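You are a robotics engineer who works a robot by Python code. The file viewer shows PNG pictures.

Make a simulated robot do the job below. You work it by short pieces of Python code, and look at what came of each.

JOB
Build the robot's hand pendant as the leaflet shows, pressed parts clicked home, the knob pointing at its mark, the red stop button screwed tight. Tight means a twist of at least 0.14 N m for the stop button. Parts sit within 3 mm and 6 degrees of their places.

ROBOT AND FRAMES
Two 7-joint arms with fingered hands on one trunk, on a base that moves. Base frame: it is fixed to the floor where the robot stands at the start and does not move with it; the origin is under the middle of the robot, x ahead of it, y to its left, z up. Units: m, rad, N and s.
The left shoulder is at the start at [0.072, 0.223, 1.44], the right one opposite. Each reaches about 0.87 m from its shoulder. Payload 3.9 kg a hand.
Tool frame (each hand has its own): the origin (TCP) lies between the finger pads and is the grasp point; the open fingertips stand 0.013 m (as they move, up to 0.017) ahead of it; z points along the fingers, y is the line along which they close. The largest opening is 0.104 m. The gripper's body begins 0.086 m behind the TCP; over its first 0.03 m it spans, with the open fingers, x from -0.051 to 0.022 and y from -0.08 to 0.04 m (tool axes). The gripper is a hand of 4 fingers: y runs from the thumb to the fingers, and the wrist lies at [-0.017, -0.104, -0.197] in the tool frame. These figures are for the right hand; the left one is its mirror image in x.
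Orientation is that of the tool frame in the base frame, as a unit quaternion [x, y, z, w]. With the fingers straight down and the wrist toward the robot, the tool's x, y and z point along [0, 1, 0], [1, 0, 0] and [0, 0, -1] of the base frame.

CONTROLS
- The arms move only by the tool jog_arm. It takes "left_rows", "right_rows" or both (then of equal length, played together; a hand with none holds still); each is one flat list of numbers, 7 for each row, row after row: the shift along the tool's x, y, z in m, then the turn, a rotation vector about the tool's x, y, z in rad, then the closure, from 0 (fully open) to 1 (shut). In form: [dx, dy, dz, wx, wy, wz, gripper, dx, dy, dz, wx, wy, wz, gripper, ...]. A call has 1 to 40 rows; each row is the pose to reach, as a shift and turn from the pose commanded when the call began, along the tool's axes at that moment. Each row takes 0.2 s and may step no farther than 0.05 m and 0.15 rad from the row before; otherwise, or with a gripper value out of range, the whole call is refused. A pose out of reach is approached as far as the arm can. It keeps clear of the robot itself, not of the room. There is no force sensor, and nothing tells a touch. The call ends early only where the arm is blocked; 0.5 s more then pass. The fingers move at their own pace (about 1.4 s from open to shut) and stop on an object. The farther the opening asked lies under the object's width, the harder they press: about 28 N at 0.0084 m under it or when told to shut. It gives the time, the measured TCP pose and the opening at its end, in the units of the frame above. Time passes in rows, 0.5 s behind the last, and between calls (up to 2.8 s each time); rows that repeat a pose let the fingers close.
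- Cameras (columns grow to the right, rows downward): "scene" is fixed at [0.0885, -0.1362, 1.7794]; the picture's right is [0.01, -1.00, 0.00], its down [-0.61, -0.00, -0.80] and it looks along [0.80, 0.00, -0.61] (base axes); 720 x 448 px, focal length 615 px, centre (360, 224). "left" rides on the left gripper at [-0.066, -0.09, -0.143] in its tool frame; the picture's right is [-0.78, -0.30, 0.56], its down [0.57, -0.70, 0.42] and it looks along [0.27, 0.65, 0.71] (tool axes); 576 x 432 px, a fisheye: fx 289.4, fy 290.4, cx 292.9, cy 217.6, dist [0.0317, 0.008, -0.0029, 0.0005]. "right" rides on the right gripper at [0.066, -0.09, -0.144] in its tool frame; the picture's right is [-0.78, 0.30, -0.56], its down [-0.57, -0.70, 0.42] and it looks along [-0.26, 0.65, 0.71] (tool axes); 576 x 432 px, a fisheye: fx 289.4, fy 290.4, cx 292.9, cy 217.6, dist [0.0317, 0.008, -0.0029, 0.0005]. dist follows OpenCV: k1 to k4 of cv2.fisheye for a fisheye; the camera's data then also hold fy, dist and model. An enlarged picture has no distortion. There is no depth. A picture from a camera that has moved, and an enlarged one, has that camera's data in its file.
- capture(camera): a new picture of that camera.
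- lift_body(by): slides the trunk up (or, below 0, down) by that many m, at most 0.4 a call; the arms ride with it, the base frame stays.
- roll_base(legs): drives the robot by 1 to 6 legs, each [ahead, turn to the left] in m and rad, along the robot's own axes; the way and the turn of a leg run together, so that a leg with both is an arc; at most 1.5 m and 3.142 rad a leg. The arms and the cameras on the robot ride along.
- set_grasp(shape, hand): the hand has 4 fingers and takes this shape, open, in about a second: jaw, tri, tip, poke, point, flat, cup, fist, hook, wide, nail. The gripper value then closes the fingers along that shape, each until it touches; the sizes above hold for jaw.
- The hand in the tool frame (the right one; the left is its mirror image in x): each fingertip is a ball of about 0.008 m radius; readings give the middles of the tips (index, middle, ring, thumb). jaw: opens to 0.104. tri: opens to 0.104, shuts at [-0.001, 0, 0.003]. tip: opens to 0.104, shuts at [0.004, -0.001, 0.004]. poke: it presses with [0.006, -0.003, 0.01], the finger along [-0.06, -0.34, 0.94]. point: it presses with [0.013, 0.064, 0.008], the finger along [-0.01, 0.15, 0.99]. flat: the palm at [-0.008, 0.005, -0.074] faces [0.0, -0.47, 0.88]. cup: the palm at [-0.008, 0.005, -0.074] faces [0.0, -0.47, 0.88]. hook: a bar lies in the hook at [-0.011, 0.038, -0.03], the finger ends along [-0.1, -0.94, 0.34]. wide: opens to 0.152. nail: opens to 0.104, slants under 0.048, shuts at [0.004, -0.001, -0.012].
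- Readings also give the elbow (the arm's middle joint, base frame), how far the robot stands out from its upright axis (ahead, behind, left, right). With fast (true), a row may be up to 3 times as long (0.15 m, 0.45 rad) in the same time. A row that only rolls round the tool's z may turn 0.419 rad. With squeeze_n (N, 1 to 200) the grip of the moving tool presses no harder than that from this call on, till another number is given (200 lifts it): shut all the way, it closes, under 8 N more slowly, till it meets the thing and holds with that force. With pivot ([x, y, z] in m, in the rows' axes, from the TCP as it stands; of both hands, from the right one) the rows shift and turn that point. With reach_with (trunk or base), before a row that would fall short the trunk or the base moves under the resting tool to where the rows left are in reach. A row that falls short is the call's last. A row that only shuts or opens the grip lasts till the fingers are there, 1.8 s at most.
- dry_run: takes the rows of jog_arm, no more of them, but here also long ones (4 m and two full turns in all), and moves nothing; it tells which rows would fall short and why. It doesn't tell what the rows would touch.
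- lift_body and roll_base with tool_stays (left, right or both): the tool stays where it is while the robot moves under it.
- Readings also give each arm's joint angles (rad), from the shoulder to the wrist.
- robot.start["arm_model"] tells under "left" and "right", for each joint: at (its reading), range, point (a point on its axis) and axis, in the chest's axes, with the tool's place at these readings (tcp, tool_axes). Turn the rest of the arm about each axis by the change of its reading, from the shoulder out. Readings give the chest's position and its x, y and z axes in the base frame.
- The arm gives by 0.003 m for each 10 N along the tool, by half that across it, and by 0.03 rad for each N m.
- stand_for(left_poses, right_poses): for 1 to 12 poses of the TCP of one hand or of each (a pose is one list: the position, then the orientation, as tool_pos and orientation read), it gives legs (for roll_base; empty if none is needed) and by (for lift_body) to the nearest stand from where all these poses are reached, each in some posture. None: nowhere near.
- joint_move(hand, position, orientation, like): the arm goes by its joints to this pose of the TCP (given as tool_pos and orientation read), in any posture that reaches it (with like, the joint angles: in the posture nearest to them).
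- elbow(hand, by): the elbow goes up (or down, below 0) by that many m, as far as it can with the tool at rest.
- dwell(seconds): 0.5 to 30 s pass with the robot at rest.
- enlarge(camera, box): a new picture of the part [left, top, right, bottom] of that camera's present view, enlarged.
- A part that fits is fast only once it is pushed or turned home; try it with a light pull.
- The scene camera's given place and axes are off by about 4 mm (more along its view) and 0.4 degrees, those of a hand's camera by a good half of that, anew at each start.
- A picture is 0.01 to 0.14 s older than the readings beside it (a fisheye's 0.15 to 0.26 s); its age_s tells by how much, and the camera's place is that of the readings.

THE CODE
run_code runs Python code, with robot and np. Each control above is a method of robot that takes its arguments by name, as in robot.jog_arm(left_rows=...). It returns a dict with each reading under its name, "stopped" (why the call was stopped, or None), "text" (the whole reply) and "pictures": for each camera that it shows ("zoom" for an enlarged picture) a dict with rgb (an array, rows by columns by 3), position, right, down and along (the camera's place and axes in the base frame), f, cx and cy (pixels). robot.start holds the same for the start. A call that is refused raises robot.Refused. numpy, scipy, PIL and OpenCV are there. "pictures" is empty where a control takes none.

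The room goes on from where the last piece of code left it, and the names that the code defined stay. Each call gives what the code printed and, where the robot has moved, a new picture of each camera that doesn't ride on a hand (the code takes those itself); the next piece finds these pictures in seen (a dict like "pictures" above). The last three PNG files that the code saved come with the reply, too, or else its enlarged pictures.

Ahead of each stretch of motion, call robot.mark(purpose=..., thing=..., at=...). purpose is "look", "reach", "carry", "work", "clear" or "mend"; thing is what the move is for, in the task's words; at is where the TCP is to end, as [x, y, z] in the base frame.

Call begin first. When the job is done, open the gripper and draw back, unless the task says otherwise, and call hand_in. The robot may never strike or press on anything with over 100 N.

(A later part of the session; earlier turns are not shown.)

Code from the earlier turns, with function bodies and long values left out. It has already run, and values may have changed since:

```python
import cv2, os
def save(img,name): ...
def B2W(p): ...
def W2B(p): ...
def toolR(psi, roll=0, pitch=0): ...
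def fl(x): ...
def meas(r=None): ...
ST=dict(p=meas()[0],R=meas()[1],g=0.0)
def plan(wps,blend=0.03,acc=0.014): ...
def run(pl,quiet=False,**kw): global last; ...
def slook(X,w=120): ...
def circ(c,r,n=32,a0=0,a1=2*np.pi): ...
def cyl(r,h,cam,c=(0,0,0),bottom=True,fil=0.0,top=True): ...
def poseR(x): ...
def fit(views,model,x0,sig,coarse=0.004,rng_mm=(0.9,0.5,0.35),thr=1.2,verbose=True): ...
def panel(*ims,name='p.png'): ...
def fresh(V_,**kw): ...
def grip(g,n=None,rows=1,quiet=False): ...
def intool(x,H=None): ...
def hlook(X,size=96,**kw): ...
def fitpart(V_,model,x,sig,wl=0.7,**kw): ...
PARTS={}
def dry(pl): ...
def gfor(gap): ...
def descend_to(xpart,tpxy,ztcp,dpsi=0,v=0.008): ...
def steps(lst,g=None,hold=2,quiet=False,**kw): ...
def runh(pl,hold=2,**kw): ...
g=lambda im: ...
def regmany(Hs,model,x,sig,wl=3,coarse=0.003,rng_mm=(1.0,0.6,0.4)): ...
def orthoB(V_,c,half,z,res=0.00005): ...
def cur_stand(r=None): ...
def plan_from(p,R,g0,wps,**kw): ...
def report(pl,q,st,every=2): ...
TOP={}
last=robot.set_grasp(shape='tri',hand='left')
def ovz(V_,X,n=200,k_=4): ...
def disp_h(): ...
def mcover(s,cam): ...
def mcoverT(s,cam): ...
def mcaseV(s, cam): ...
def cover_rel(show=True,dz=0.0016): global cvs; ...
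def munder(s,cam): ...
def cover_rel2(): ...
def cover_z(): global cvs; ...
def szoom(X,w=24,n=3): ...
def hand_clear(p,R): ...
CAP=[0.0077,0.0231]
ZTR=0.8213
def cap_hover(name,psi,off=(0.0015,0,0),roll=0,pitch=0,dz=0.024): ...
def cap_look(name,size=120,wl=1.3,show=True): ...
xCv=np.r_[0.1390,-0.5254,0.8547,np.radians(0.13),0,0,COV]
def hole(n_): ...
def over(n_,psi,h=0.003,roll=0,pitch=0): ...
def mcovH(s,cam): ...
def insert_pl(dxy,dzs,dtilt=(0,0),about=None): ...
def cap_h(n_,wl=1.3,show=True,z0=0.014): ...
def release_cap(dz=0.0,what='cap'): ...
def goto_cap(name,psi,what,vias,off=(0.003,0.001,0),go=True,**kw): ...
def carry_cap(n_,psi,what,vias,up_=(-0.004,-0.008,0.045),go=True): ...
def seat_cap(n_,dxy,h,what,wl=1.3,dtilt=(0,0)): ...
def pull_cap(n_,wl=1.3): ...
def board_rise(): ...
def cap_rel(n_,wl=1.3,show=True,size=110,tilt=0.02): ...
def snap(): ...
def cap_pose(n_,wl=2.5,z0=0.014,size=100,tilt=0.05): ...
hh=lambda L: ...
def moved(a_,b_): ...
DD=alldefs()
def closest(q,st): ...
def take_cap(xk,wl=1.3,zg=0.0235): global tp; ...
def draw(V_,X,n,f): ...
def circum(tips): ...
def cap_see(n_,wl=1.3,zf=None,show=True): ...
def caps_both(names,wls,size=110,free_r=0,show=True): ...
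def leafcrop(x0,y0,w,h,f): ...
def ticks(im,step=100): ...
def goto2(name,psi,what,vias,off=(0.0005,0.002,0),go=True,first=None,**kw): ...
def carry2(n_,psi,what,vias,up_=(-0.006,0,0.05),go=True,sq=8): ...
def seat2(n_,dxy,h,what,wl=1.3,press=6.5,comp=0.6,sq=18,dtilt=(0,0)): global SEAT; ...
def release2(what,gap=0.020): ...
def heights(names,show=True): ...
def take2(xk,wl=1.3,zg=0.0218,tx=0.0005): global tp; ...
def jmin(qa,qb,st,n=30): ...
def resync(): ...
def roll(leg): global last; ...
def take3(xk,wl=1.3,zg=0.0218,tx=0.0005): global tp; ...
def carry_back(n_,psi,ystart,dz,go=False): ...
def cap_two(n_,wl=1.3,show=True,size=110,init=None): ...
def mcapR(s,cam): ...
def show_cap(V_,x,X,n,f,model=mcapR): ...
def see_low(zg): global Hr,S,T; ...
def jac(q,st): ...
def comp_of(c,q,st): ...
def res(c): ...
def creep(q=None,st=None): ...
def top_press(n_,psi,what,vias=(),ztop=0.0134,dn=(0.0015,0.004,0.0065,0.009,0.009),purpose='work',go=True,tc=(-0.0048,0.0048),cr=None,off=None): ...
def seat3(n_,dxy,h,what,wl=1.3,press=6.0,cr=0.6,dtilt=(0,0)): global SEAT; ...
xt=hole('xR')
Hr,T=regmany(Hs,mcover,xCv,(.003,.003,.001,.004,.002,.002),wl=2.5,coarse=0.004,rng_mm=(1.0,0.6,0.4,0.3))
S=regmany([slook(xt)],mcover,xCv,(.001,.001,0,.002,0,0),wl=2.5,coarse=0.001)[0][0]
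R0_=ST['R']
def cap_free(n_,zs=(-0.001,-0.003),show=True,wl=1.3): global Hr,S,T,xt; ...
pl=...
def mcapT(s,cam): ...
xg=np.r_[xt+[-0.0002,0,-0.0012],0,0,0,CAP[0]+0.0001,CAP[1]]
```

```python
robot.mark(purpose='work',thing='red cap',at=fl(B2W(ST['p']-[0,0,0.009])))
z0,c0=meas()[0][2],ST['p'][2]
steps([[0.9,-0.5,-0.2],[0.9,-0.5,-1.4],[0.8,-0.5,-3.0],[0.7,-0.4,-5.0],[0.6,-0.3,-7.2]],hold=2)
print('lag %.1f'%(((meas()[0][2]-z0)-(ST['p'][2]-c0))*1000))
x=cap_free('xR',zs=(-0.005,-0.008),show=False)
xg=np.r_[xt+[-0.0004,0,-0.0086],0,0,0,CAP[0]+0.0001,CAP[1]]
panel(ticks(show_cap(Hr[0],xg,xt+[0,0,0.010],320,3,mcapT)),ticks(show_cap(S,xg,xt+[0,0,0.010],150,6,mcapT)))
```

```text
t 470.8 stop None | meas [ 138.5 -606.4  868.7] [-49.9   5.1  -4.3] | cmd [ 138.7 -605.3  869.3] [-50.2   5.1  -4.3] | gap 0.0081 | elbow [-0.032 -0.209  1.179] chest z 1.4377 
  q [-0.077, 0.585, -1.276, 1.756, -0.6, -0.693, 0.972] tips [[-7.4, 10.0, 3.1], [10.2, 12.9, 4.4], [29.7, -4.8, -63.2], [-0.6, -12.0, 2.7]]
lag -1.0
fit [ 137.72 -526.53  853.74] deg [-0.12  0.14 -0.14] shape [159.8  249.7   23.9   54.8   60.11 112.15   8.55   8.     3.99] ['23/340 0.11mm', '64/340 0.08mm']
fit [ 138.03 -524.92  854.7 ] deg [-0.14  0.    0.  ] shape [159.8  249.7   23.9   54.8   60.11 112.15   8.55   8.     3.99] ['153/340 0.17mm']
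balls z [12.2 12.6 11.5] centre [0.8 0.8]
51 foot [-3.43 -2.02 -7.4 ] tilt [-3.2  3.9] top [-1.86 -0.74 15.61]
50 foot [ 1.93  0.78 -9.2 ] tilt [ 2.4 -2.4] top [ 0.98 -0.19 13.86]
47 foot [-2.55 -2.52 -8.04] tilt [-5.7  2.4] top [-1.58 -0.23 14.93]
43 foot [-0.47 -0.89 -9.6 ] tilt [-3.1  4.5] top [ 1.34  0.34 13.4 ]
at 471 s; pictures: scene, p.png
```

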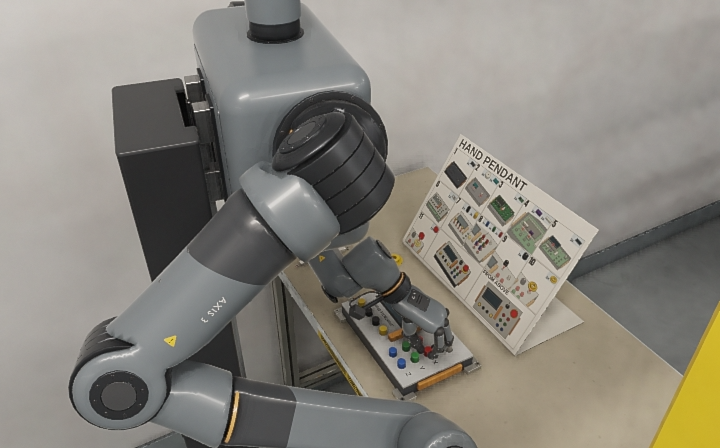

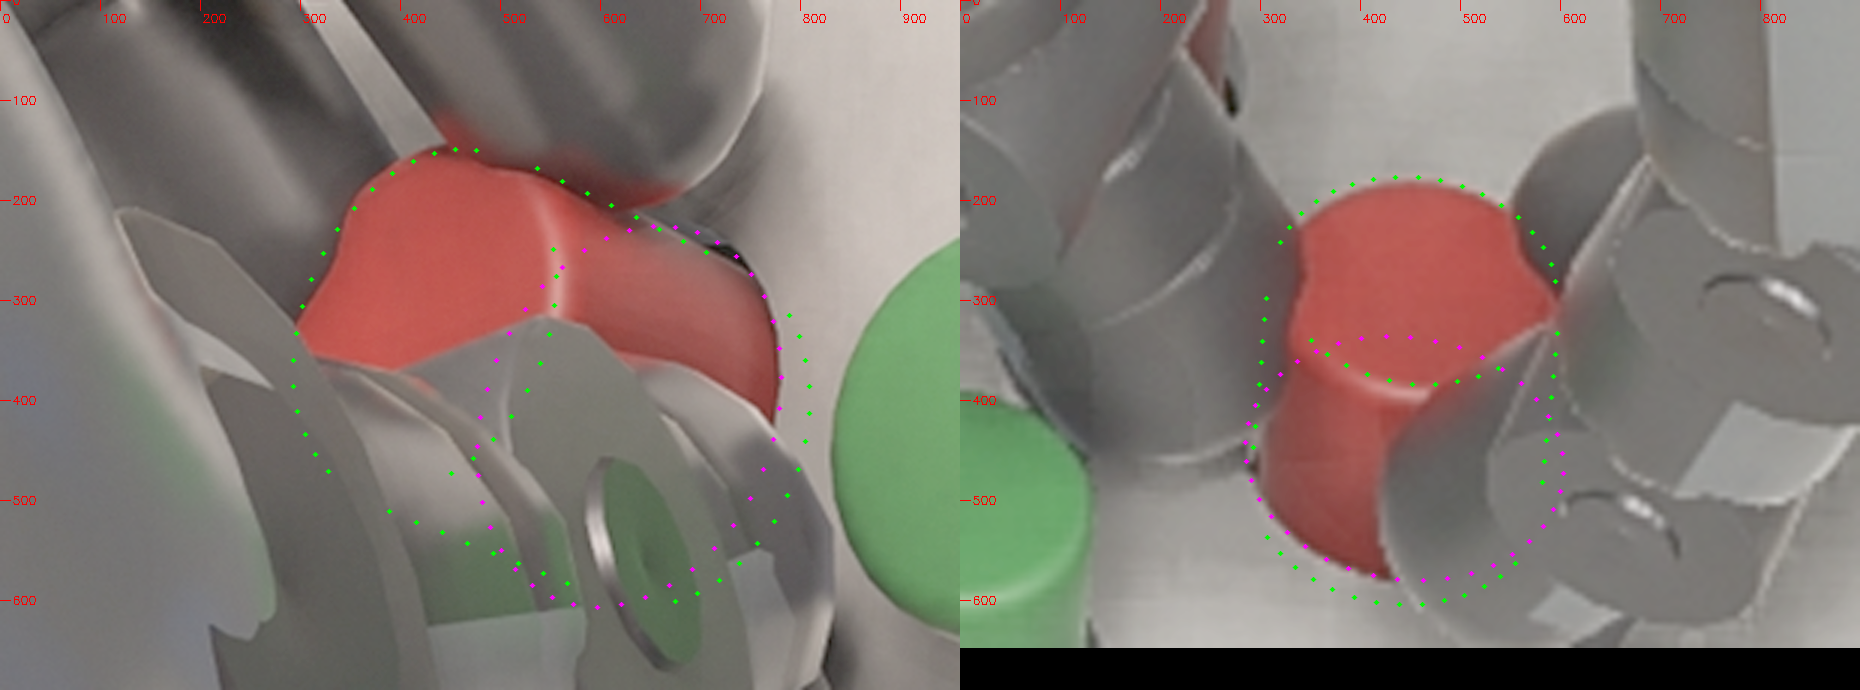

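```python
d=(meas()[0]-W2B(last['left_elbow']))[:2]; d/=np.linalg.norm(d); pb=ST['p']+np.array([-0.0006,0.0003,-0.0006]); Rb=ST['R']; SEAT=(pb.copy(),Rb,d)
run([(pb-np.r_[d*0.55*e,e]/1000,Rb,1.0) for e in(1.2,3.2,5.2,6.5,6.5)],squeeze_n=16); print('deflection %.1f mm'%((meas()[0][2]-ST['p'][2])*1000),'off seat',((meas()[0]-pb)*1000).round(1))
x=cap_free('xR',zs=(-0.010,),show=False)
xg=np.r_[xt+[-0.0004,0,-0.0103],0,0,0,CAP[0]+0.0001,CAP[1]]
panel(ticks(show_cap(Hr[0],xg,xt+[0,0,0.010],320,3,mcapT)),ticks(show_cap(S,xg,xt+[0,0,0.010],150,6,mcapT)),name='a.png')
release2('red cap')
p0=ST['p'].copy(); R0_=ST['R']; go=ST['g']
run([(p0+[0,0,0.006],R0_,go),(p0+[-0.001,0,0.016],toolR(-51,2.5,-2),go)],quiet=True,squeeze_n=200)
b0=top_press('yR',-55,'green cap',[(p0[0]-0.012,p0[1]+0.002,0.891,-53,0.95)],cr=(0.36,-0.72),off=np.array([-0.0012,-0.0016,0]),dn=(0.0015,0.004,0.0065,0.009,0.0105,0.0105))
c_=szoom(hole('yR')+[0.0,0.01,0.008],44,3)
panel(ticks(cv2.resize(c_,None,fx=1.3,fy=1.3),50),heights(['zR','xR']))
```

```text
t 471.9 stop None | meas [ 136.8 -604.9  867.8] [-50.    4.9  -4.7] | cmd [ 136.7 -601.7  862.2] [-50.2   5.1  -4.3] | gap 0.0077 | elbow [-0.032 -0.204  1.183] chest z 1.4365 
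  q [-0.084, 0.588, -1.271, 1.752, -0.614, -0.677, 0.981] tips [[-7.4, 10.0, 3.1], [10.2, 12.9, 4.4], [29.7, -4.8, -63.2], [0.4, -10.5, 2.0]]
deflection 5.6 mm off seat [-1.3  0.  -0.9]
fit [ 137.55 -526.35  853.58] deg [-0.17  0.08  0.  ] shape [159.8  249.7   23.9   54.8   60.11 112.15   8.55   8.     3.99] ['22/340 0.10mm', '65/340 0.08mm']
fit [ 137.96 -524.93  854.7 ] deg [-0.16  0.    0.  ] shape [159.8  249.7   23.9   54.8   60.11 112.15   8.55   8.     3.99] ['149/340 0.16mm']
balls z [11.5 11.9 11.5] centre [-0.2  1.3]
51 foot [-0.6  -1.51 -9.02] tilt [-6.  -1.5] top [-1.19  0.89 13.95]
49 foot [-1.22 -1.56 -9.22] tilt [-6.   1.8] top [-0.5   0.86 13.74]
43 foot [ -1.13  -0.66 -10.15] tilt [-2.4  4.1] top [ 0.53  0.32 12.87]
41 foot [-1.11 -0.95 -9.86] tilt [-3.7  3.3] top [ 0.21  0.53 13.16]
rows 11 min leaf 0.146 wall 0.169 margin 0.59 maxerr 0.0000 maxdq 0.05 end [-0.04  0.68 -1.33  1.85 -0.39 -0.67  0.86]
t 477.3 stop None | meas [ 110.3 -598.8  879.9] [-55.1  -0.1  -1.4] | cmd [ 107.8 -591.5  868.5] [-55.   0.   0.] | gap 0.0 | elbow [-0.017 -0.185  1.195] chest z 1.436 
  q [-0.031, 0.689, -1.337, 1.88, -0.408, -0.674, 0.878] tips [[-7.5, 7.2, 3.7], [11.0, -0.3, 1.4], [29.8, -5.1, -64.0], [-0.5, 1.0, 0.3]]
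deflection 11.4 mm off in tool [-0.9 -1.4 -0.9]
fit [ 137.92 -524.88  854.7 ] deg [-0.13  0.    0.  ] shape [159.8  249.7   23.9   54.8   60.11 112.15   8.55   8.     3.99] ['129/340 0.16mm']
zR top over cover 12.89 [-0.52  0.34] 18
fit [ 137.9  -524.89  854.7 ] deg [-0.14  0.    0.  ] shape [159.8  249.7   23.9   54.8   60.11 112.15   8.55   8.     3.99] ['155/340 0.17mm']
xR top over cover 13.98 [-0.14  0.13] 9
at 477 s; pictures: scene, a.png, p.png
```

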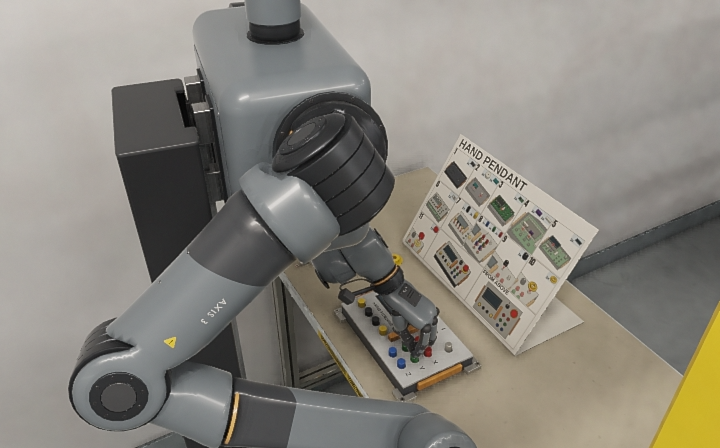

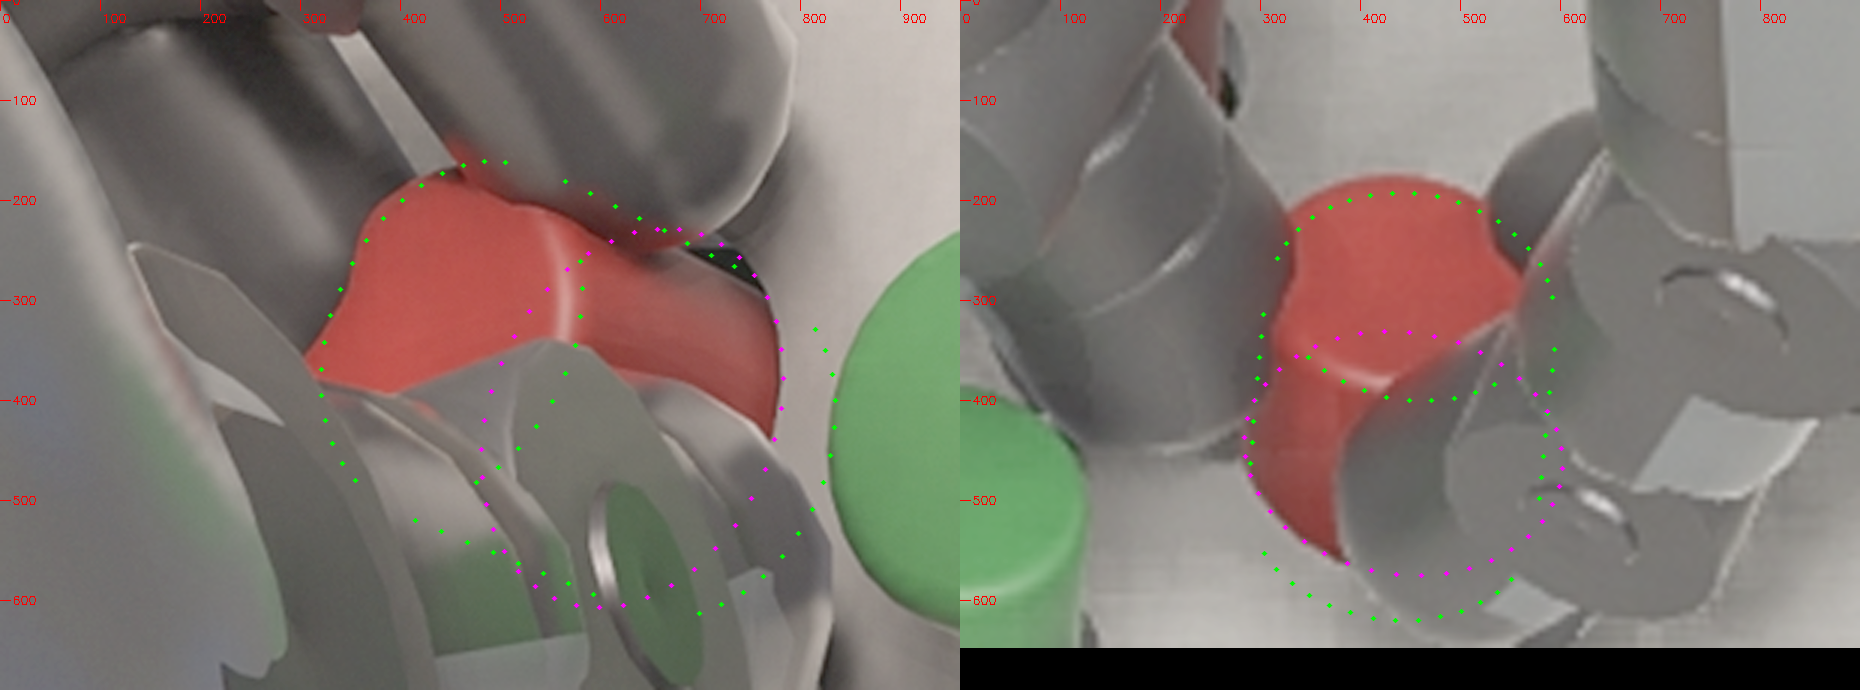

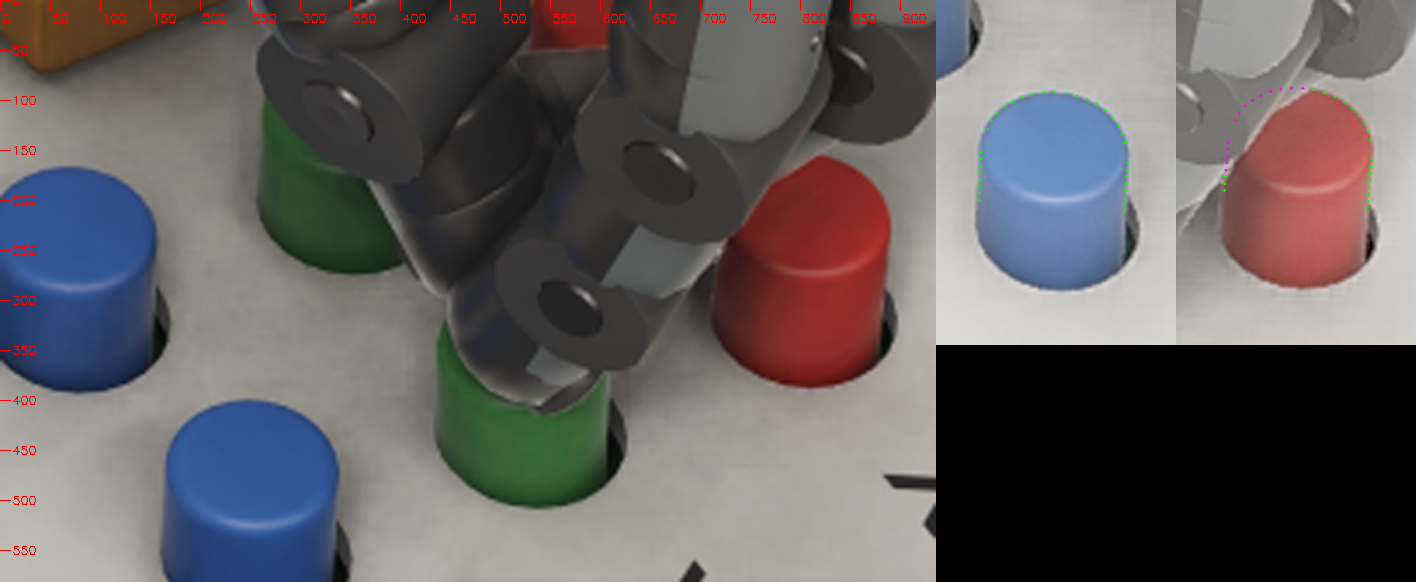

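```python
def unpress(b0,up_=0.010):
    R0_=ST['R']; return [(0.5*(ST['p']+b0),R0_,1.0),(b0,R0_,1.0),(b0+[0.002,0,up_*0.6],R0_,1.0)]
run(unpress(b0),quiet=True)
b0=top_press('xR',-55,'red cap',[],cr=(0.36,-0.70),off=np.array([-0.0012,-0.0016,0]),dn=(0.0015,0.004,0.0065,0.009,0.0105,0.0105))
c_=szoom(hole('xR')+[-0.005,0.01,0.008],44,3)
panel(ticks(cv2.resize(c_,None,fx=1.3,fy=1.3),50),heights(['zR','yR']))
```

```text
rows 10 min leaf 0.130 wall 0.170 margin 0.61 maxerr 0.0000 maxdq 0.05 end [ 0.03  0.69 -1.33  1.84 -0.3  -0.66  0.84]
t 480.6 stop None | meas [ 139.3 -598.8  878.6] [-55.   -0.1  -1.3] | cmd [ 137.6 -591.7  868.5] [-55.   0.   0.] | gap 0.0 | elbow [ 0.003 -0.19   1.195] chest z 1.4359 
  q [0.026, 0.684, -1.312, 1.861, -0.312, -0.663, 0.834] tips [[-7.5, 7.2, 3.7], [11.0, -0.3, 1.4], [29.8, -5.1, -64.0], [-0.5, 1.0, 0.3]]
deflection 10.1 mm off in tool [-1.5 -1.9  0.4]
fit [ 137.91 -524.86  854.7 ] deg [-0.11  0.    0.  ] shape [159.8  249.7   23.9   54.8   60.11 112.15   8.55   8.     3.99] ['136/340 0.15mm']
zR top over cover 12.83 [-0.58  0.39] 18
fit [ 137.88 -524.86  854.7 ] deg [-0.11  0.    0.  ] shape [159.8  249.7   23.9   54.8   60.11 112.15   8.55   8.     3.99] ['157/340 0.15mm']
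yR top over cover 12.72 [-0.52  0.37] 18
at 481 s; pictures: scene, p.png
```

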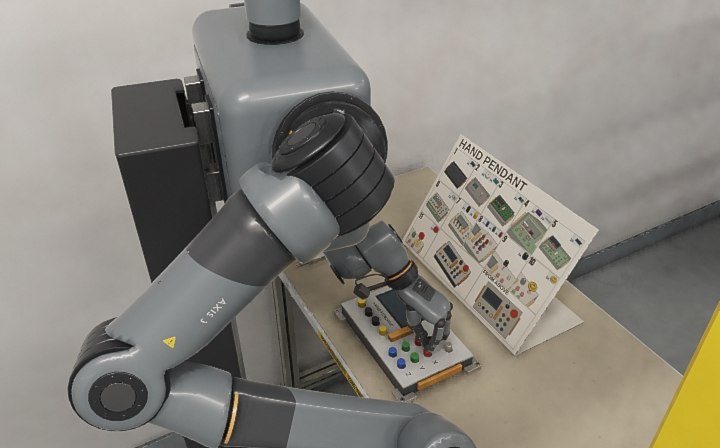

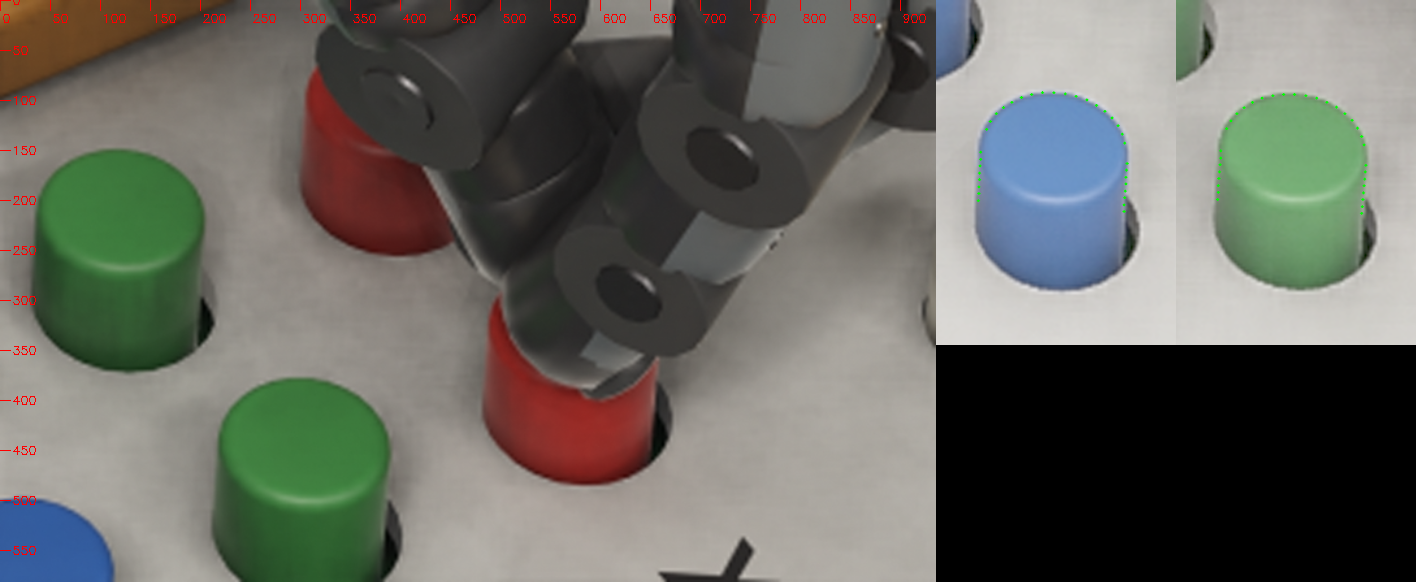

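```python
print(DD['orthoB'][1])
a_=g(TOP['knob']['rgb']); b_=g(TOP['stop']['rgb']); c_=g(TOP['collar']['rgb'])
panel(a_,b_,c_,name='a.png')
p,R=meas()
panel(g(hlook(hole('shaft')+[0,0,0.005],72)['rgb']),g(hlook(hole('stud')+[0,0,0.008],72)['rgb']),g(szoom(hole('stud')+[0,0.02,0.008],50,3)),name='b.png')
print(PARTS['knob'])
```

```text
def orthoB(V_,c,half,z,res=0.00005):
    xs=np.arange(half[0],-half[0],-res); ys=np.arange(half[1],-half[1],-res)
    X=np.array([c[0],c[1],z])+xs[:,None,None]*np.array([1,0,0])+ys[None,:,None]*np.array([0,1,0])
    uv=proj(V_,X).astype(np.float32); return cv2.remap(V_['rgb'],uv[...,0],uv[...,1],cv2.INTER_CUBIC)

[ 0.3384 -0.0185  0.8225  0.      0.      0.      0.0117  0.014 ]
at 481 s; pictures: a.png, b.png
```

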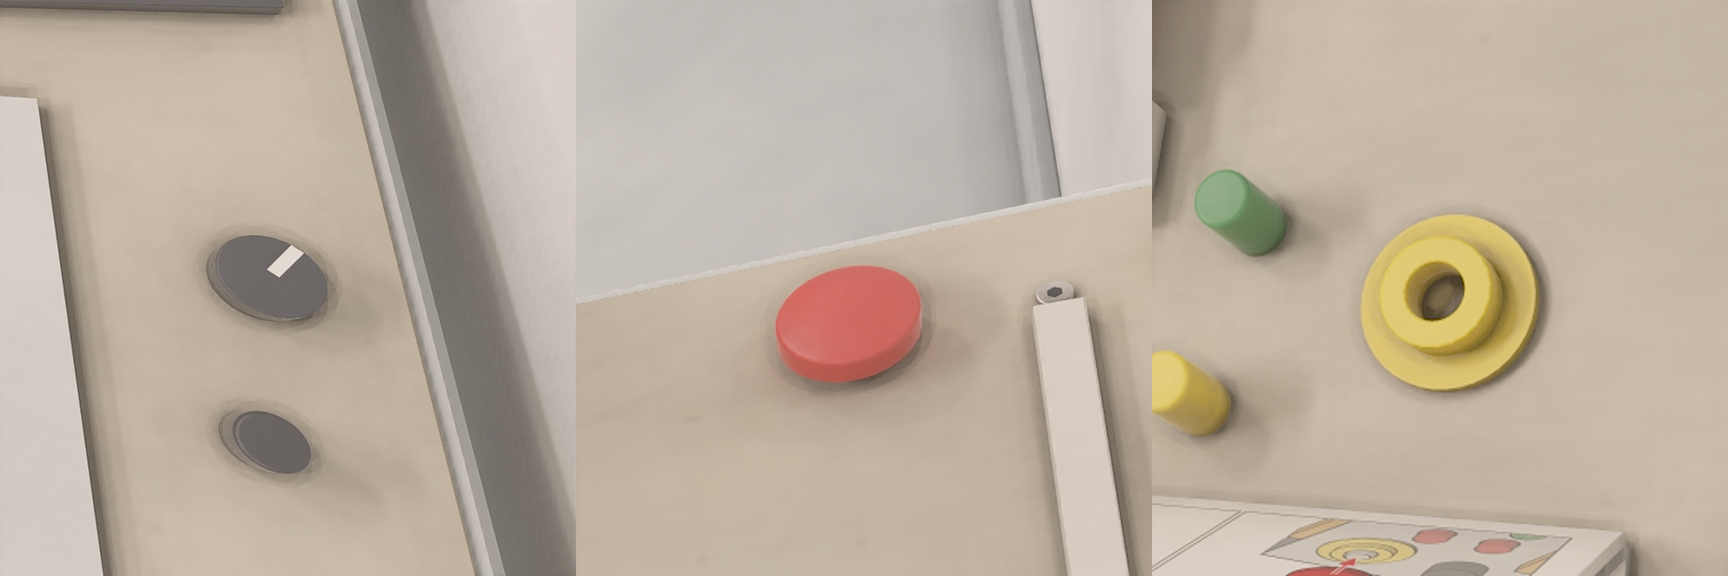

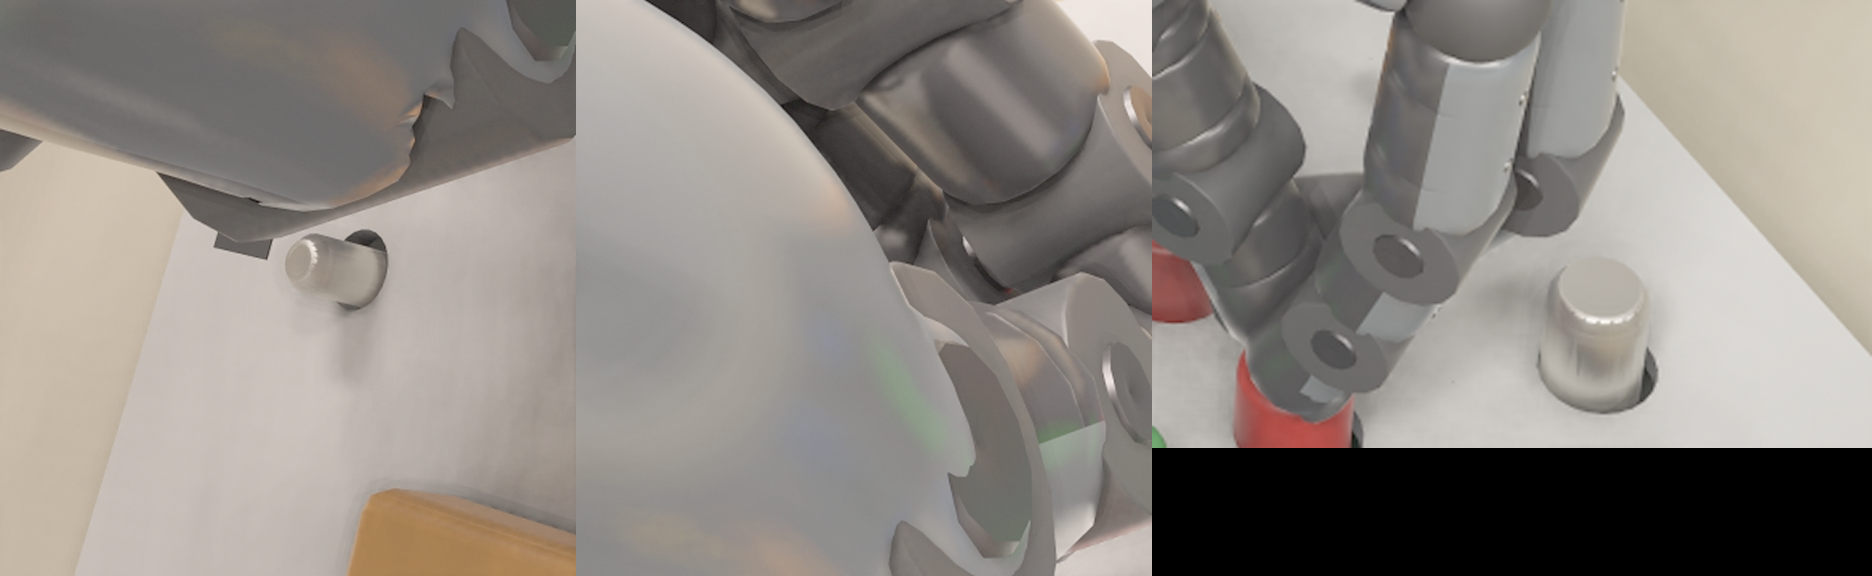

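```python
def line_az(V_,c,z,r=0.0125,res=0.00005,show=False):
    O=orthoB(V_,c,(0.016,0.016),z,res); G_=O.astype(float).mean(2); n=G_.shape[0]
    X=c[0]+0.016-np.arange(n)[:,None]*res+0*G_; Y=c[1]+0.016-np.arange(n)[None,:]*res+0*G_
    ins=np.hypot(X-c[0],Y-c[1])<r-0.0022; lo=np.median(G_[ins]); hi=np.percentile(G_[ins],99)
    m=((G_>0.5*(lo+hi))&ins).astype(np.uint8); k_,lab,stt,_=cv2.connectedComponentsWithStats(m); m=lab==(1+stt[1:,4].argmax())
    P=np.c_[X[m],Y[m]]; cen=P.mean(0); u,s,vt=np.linalg.svd(P-cen,full_matrices=False); d=vt[0]*np.sign(vt[0]@(cen-np.array(c[:2])))
    # refine with the middle of the strip, away from its ends
    for _ in range(3):
        t=(P-cen)@d; w=(P-cen)@np.array([-d[1],d[0]]); k_=(t>t.min()+0.0009)&(t<t.max()-0.0012); a=np.polyfit(t[k_],w[k_],1)[0]; d=d+a*np.array([-d[1],d[0]]); d/=np.linalg.norm(d)
    print('line axis %.1f  from centre %.1f  len %.1f'%(np.degrees(np.arctan2(d[1],d[0])),np.degrees(np.arctan2(cen[1]-c[1],cen[0]-c[0])),np.ptp(t)*1000))
    return np.degrees(np.arctan2(d[1],d[0])),O
mtopc=lambda s,cam:[circ([0,0,0],s[0],36)]
xkn=fitpart(TOP['knob'],mtopc,np.r_[0.3385,-0.0185,0.8385,0,0,0,0.0115],[.005,.005,0,0,0,0,0.001],wl=2.5,coarse=0.005)
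az,O=line_az(TOP['knob'],xkn,0.8385); panel(g(O),TOP['knob'])
q0=np.array(last['left_joint angles']); st0=cur_stand()
for psi in(57,80,100,112):
    R=toolR(psi); pk=np.array([0.3405,-0.0175,ZTR+0.0173])
    pl=plan_from(b0+[0,0,0.012],ST['R'],1,[((0.19,-0.38,0.93),toolR(-15),0.7,0.045),((0.27,-0.15,0.92),toolR(0.6*psi),0.65,0.045),(pk+[0,-0.004,0.045],R,0.65,0.04),(pk,R,0.65,0.02)],blend=0.06)
    print(psi,end=' '); Q=report(pl,q0,st0,0); print(np.round(hand_clear(pk,R),3))
```

```text
fit [342.38 -13.72 838.5 ] deg [0. 0. 0.] shape [11.91] ['36/36 0.11mm']
line axis 142.0  from centre 141.2  len 9.1
57 rows 20 min leaf 0.073 wall 0.006 margin 0.40 maxerr 0.0000 maxdq 0.14 end [-0.12  0.87 -0.47  1.16  0.08 -0.73  1.75]
[0.099 0.006]
80 rows 23 min leaf 0.074 wall 0.014 margin 0.39 maxerr 0.0000 maxdq 0.14 end [-0.02  0.74 -0.38  1.08  0.09 -1.03  1.91]
[0.091 0.014]
100 rows 25 min leaf 0.063 wall 0.019 margin 0.39 maxerr 0.0000 maxdq 0.14 end [ 0.11  0.64 -0.29  0.93  0.1  -1.22  2.05]
[0.108 0.019]
112 rows 27 min leaf 0.058 wall 0.019 margin 0.39 maxerr 0.0000 maxdq 0.15 end [ 0.21  0.59 -0.24  0.78  0.11 -1.3   2.15]
[0.129 0.019]
at 481 s; pictures: p.png
```

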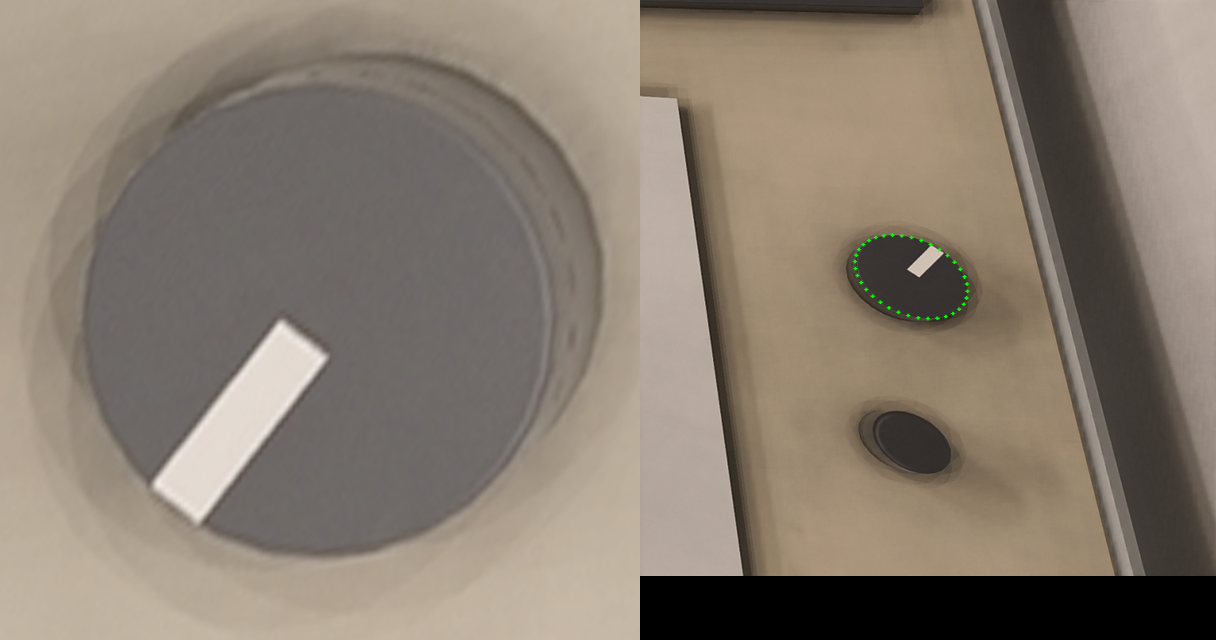

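```python
GK=gfor(0.037); print(GK)
robot.mark(purpose='reach',thing='knob',at=fl(B2W([0.341,-0.016,0.8386])))
pl=unpress(b0); pl+=plan_from(pl[-1][0],ST['R'],1,[(b0+[0.004,0.004,0.02],ST['R'],1,0.025),((0.175,-0.46,0.925),toolR(-30),0.8,0.045)])
run(pl)
im=heights(['zL','yL','xL','zR','yR','xR']); im2=heights(['s1','s2','s3','s4'])
panel(im)
```

```text
0.645083932853717
t 483.0 stop None | meas [ 174.7 -460.5  924.8] [-29.9   0.2  -0.2] | cmd [ 175. -460.  925.] [-30.   0.   0.] | gap 0.0198 | elbow [-0.053 -0.114  1.261] chest z 1.4373 
  q [-0.262, 0.981, -1.028, 2.114, -0.426, -0.733, 1.15] tips [[-8.0, 17.2, 3.8], [11.8, 18.1, 3.8], [29.9, -7.3, -53.2], [-0.1, -18.8, 3.5]]
fit [ 137.94 -524.86  854.7 ] deg [-0.09  0.    0.  ] shape [159.8  249.7   23.9   54.8   60.11 112.15   8.55   8.     3.99] ['166/340 0.16mm']
zL top over cover 13.02 [-0.58  0.37] 18
fit [ 137.93 -524.84  854.7 ] deg [-0.1  0.   0. ] shape [159.8  249.7   23.9   54.8   60.11 112.15   8.55   8.     3.99] ['192/340 0.15mm']
yL top over cover 12.88 [-0.51  0.35] 18
fit [ 137.92 -524.83  854.7 ] deg [-0.1  0.   0. ] shape [159.8  249.7   23.9   54.8   60.11 112.15   8.55   8.     3.99] ['196/340 0.16mm']
xL top over cover 12.84 [-0.41  0.3 ] 18
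fit [ 137.96 -524.86  854.7 ] deg [-0.09  0.    0.  ] shape [159.8  249.7   23.9   54.8   60.11 112.15   8.55   8.     3.99] ['142/340 0.16mm']
zR top over cover 12.93 [-0.57  0.38] 18
fit [ 137.94 -524.85  854.7 ] deg [-0.1  0.   0. ] shape [159.8  249.7   23.9   54.8   60.11 112.15   8.55   8.     3.99] ['167/340 0.15mm']
yR top over cover 12.78 [-0.5   0.36] 18
fit [ 137.91 -524.86  854.7 ] deg [-0.11  0.    0.  ] shape [159.8  249.7   23.9   54.8   60.11 112.15   8.55   8.     3.99] ['171/340 0.16mm']
xR top over cover 12.76 [-0.39  0.3 ] 18
fit [ 137.83 -525.21  854.7 ] deg [-0.17  0.    0.  ] shape [159.8  249.7   23.9   54.8   60.11 112.15   8.55   8.     3.99] ['125/340 0.16mm']
s1 top over cover 13.97 [-0.95  0.52] 18
fit [ 137.89 -525.19  854.7 ] deg [-0.12  0.    0.  ] shape [159.8  249.7   23.9   54.8   60.11 112.15   8.55   8.     3.99] ['152/340 0.16mm']
s2 top over cover 13.75 [-0.84  0.48] 18
fit [ 137.95 -525.06  854.7 ] deg [-0.08  0.    0.  ] shape [159.8  249.7   23.9   54.8   60.11 112.15   8.55   8.     3.99] ['183/340 0.15mm']
s3 top over cover 13.44 [-0.71  0.42] 18
fit [ 137.92 -524.94  854.7 ] deg [-0.07  0.    0.  ] shape [159.8  249.7   23.9   54.8   60.11 112.15   8.55   8.     3.99] ['180/340 0.16mm']
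s4 top over cover 13.14 [-0.61  0.37] 18
at 483 s; pictures: scene, p.png
```

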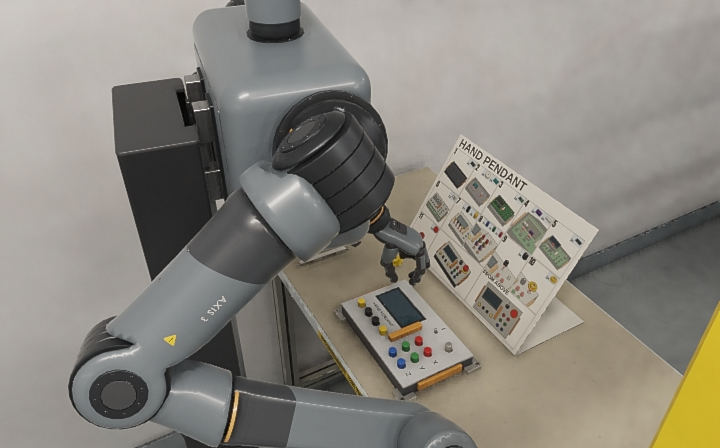

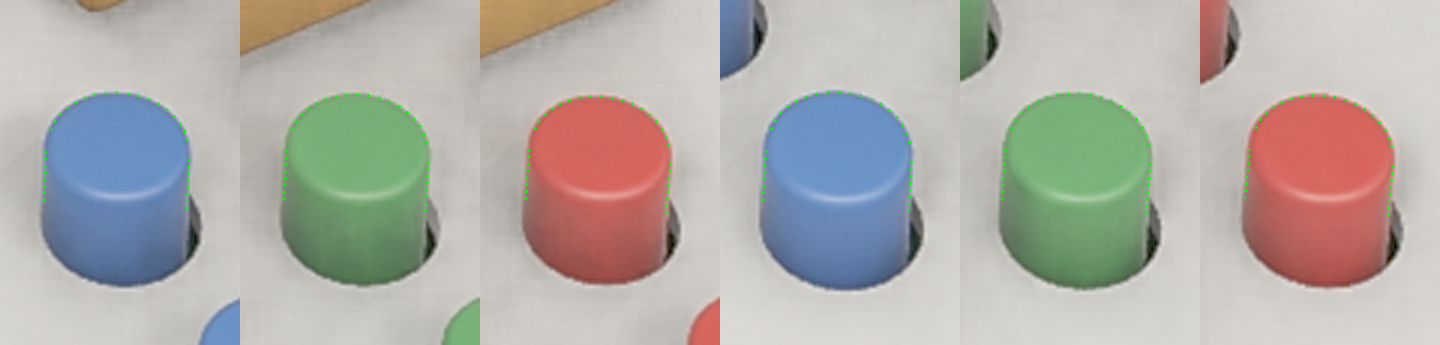

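```python
xCv[0]=0.13793; xCv[1]=-0.52488; xCv[3]=np.radians(-0.1)
p,R=meas()
Hs=[hlook(hole('shaft')+[0,0,0.004],72),hlook(hole('stud')+[0,0,0.008],72),hlook(hole('yL'),120),hlook(hole('s4'),120)]
Hr,T=regmany(Hs,mcover,xCv,(.003,.003,.002,.004,.002,.002),wl=2.5,coarse=0.004,rng_mm=(1.0,0.6,0.4,0.3))
S=regmany([slook(hole('xL')+[0.03,-0.01,0])],mcover,xCv,(.001,.001,0,.002,0,0),wl=2.5,coarse=0.001)[0][0]
def mpin(s,cam):
    az=np.arctan2(cam[1],cam[0]); return cyl(s[0],s[1]-0.003,cam,bottom=False,top=False)+[circ([0,0,s[1]],s[2],20)]
PIN={}; ims=[]
for n_,H,x0 in(('shaft',Hr[0],(0.003,0.010,0.002)),('stud',Hr[1],(0.007,0.016,0.0055))):
    Q=[fresh(H,wl=2.5),fresh(S,wl=2.5)]
    x=fit(Q,mpin,np.r_[hole(n_)+[-0.0005,0.0002,0],0,0,0,x0],[.002,.002,0,0,0,0,.0005,.002,.0008],coarse=0.001,rng_mm=(0.8,0.5,0.4,0.3)); PIN[n_]=x; print(n_,((x[:3]-hole(n_))*1000).round(2))
    ims+=[ovz(Q[0],hole(n_)+[0,0,0.006],220,2),ovz(Q[1],hole(n_)+[0,0,0.006],110,4)]
panel(*ims)
save(g(orthoB(Hr[0],hole('shaft')+[0.008,0,0],(0.024,0.02),xCv[2],0.00006)),'a.png')
```

```text
fit [ 138.86 -524.55  853.92] deg [0.05 0.06 0.02] shape [159.8  249.7   23.9   54.8   60.11 112.15   8.55   8.     3.99] ['18/340 0.05mm', '26/340 0.07mm', '79/340 0.14mm', '59/340 0.15mm']
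fit [ 137.89 -524.89  854.7 ] deg [-0.07  0.    0.  ] shape [159.8  249.7   23.9   54.8   60.11 112.15   8.55   8.     3.99] ['172/340 0.15mm']
fit [ 187.02 -564.43  854.7 ] deg [0. 0. 0.] shape [2.99 9.94 2.04] ['35/36 0.07mm', '33/36 0.23mm']
shaft [-0.74  0.44  0.  ]
fit [ 182.9  -614.31  854.7 ] deg [0. 0. 0.] shape [ 6.93 16.39  5.27] ['29/36 0.08mm', '34/36 0.16mm']
stud [-0.57  0.65  0.  ]
at 483 s; pictures: p.png, a.png
```

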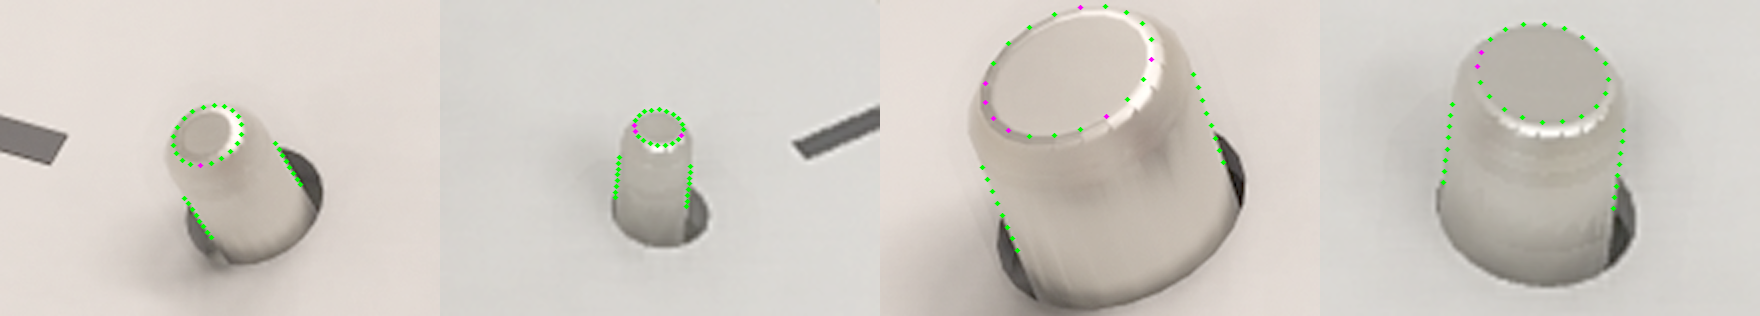

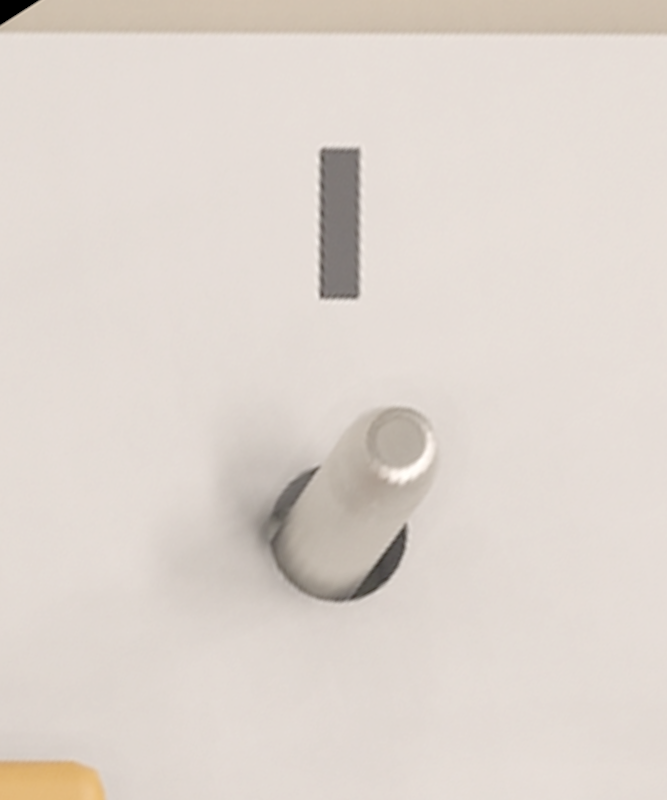

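```python
R=toolR(70); pk=np.array([0.3412,-0.0165,ZTR+0.0173])-R@np.array([0.001,0,0]); ph=pk+[0,0,0.026]
pl=plan([((0.20,-0.33,0.93),toolR(-5),0.7,0.045),((0.27,-0.15,0.92),toolR(40),GK,0.045),(ph+[-0.004,-0.008,0.016],R,GK,0.04),(ph,R,GK,0.02)],blend=0.06)
Q=report(pl,np.array(last['left_joint angles']),cur_stand(),0); print(dry(pl),np.round(hand_clear(pk,R),3))
runh(pl)
Hk=hlook(pk-[0,0,0.008],120)
KN=[0.0119,0.017]
mknob=lambda s,cam:cyl(s[0],s[1],cam,fil=0.0008)
xk=fitpart(Hk,mknob,np.r_[0.3412,-0.0165,ZTR,0,0,0,KN],[.005,.005,0,0,0,0,.0005,.003],wl=2.5,coarse=0.006,rng_mm=(1.5,0.8,0.4))
az,O=line_az(Hk,xk,xk[2]+xk[7]); print((intool(xk)[0]*1000).round(1)); panel(ovz(Hk,xk[:3]+[0,0,0.008],400,2),g(O))
```

```text
rows 17 min leaf 0.076 wall 0.009 margin 0.39 maxerr 0.0000 maxdq 0.13 end [-0.11  0.86 -0.4   1.25  0.13 -0.97  1.83]
every row is in reach [0.092 0.009]
t 486.9 stop None | meas [340.7 -18.  864.8] [70.  -0.1  0.1] | cmd [342.1 -16.8 864.6] [70.  0.  0.] | gap 0.0356 | elbow [-0.013 -0.136  1.238] chest z 1.4378 
  q [-0.119, 0.852, -0.394, 1.255, 0.122, -0.972, 1.827] tips [[-9.5, 26.6, 3.7], [10.7, 26.6, 3.8], [29.9, -7.3, -53.2], [1.1, -26.6, 3.0]]
fit [343.17 -15.66 821.3 ] deg [0. 0. 0.] shape [11.85 17.23] ['47/50 0.08mm']
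line axis 142.0  from centre 141.0  len 9.2
[-1.4  3.1 43.5]
at 487 s; pictures: scene, p.png
```

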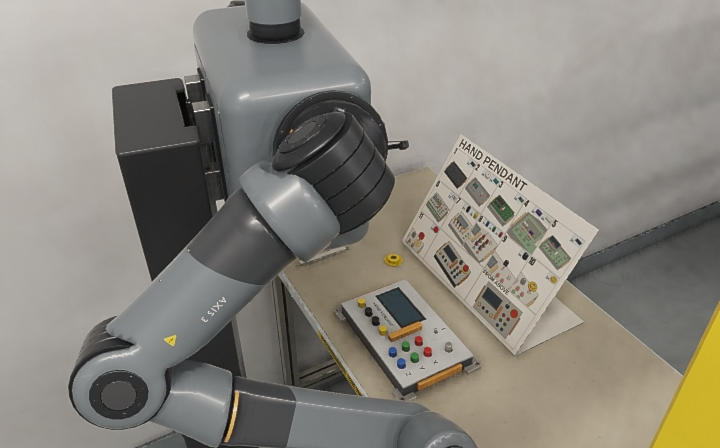

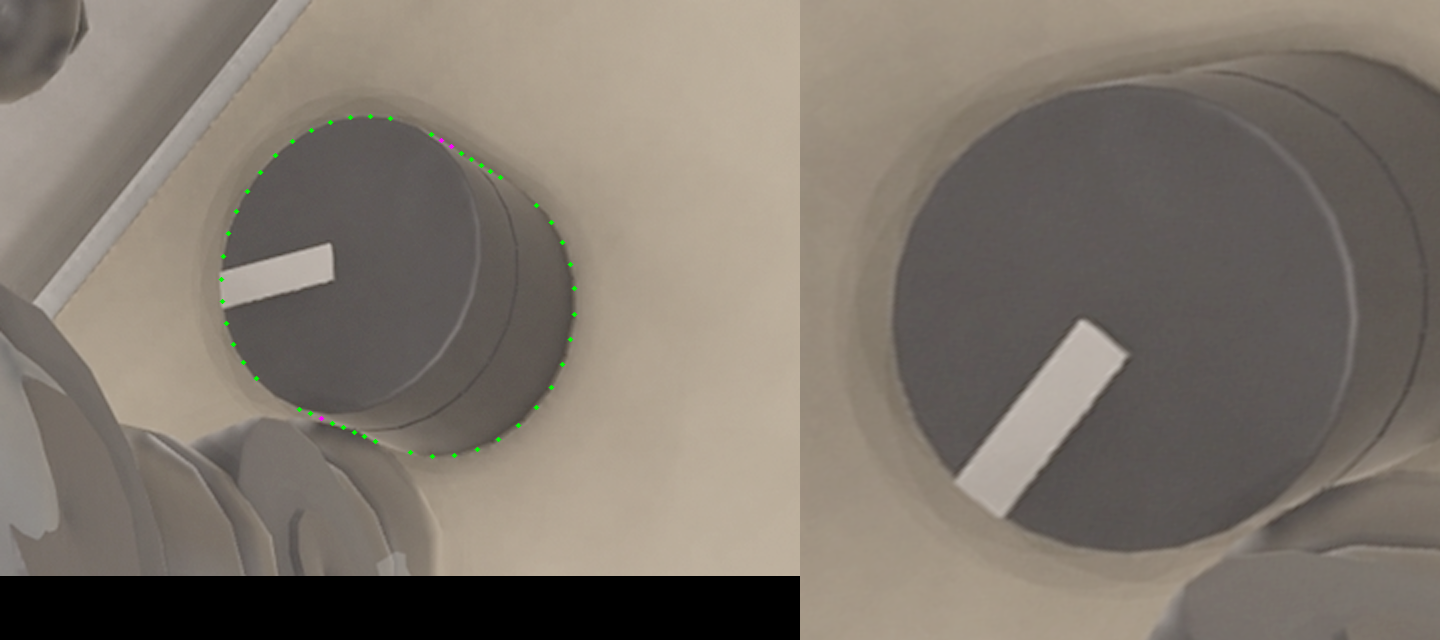

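```python
KN=list(xk[6:8]); e=ST['p'][2]-meas()[0][2]
runh(descend_to(xk,(0.0007,0.0),ZTR+0.0160-0.3*e,v=0.008),hold=0,quiet=True)
grip(1.0,9)
c,r_=circum(np.array(last['left_fingertips'])); print('circum',(c*1000).round(1),'r %.1f'%(r_*1000),'zg %.1f'%((meas()[0][2]-ZTR)*1000))
H2=hlook(xk[:3]+[0,0,0.008],110); x2=fitpart(H2,mknob,xk,[.003,.003,0,0,.03,.03],wl=2.5,coarse=0.003,rng_mm=(1.2,0.8,0.4)); t_=intool(x2)[0]; print('foot in tool',(t_*1000).round(1))
az,O=line_az(H2,x2,x2[2]+x2[7]); panel(ovz(H2,xk[:3]+[0,0,0.008],400,2),g(O))
```

```text
t 489.5 stop None | meas [344.8 -15.2 838. ] [70.1 -0.1 -0.1] | cmd [345.2 -14.7 837.2] [70.  0.  0.] | gap 0.0162 | elbow [ 0.004 -0.151  1.224] chest z 1.436 
  q [-0.049, 0.794, -0.431, 1.1, 0.093, -0.895, 1.836] tips [[-7.8, 13.7, 3.8], [10.5, 14.1, 4.2], [30.3, -7.0, -54.3], [-0.9, -18.9, 3.2]]
circum [ 1.7 -1.3] r 17.8 zg 16.7
fit [342.87 -16.89 821.3 ] deg [0.   0.22 0.45] shape [11.85 17.23] ['31/50 0.08mm']
foot in tool [ 1.3 -2.2 16.7]
line axis 138.9  from centre 139.1  len 7.5
at 489 s; pictures: scene, p.png
```

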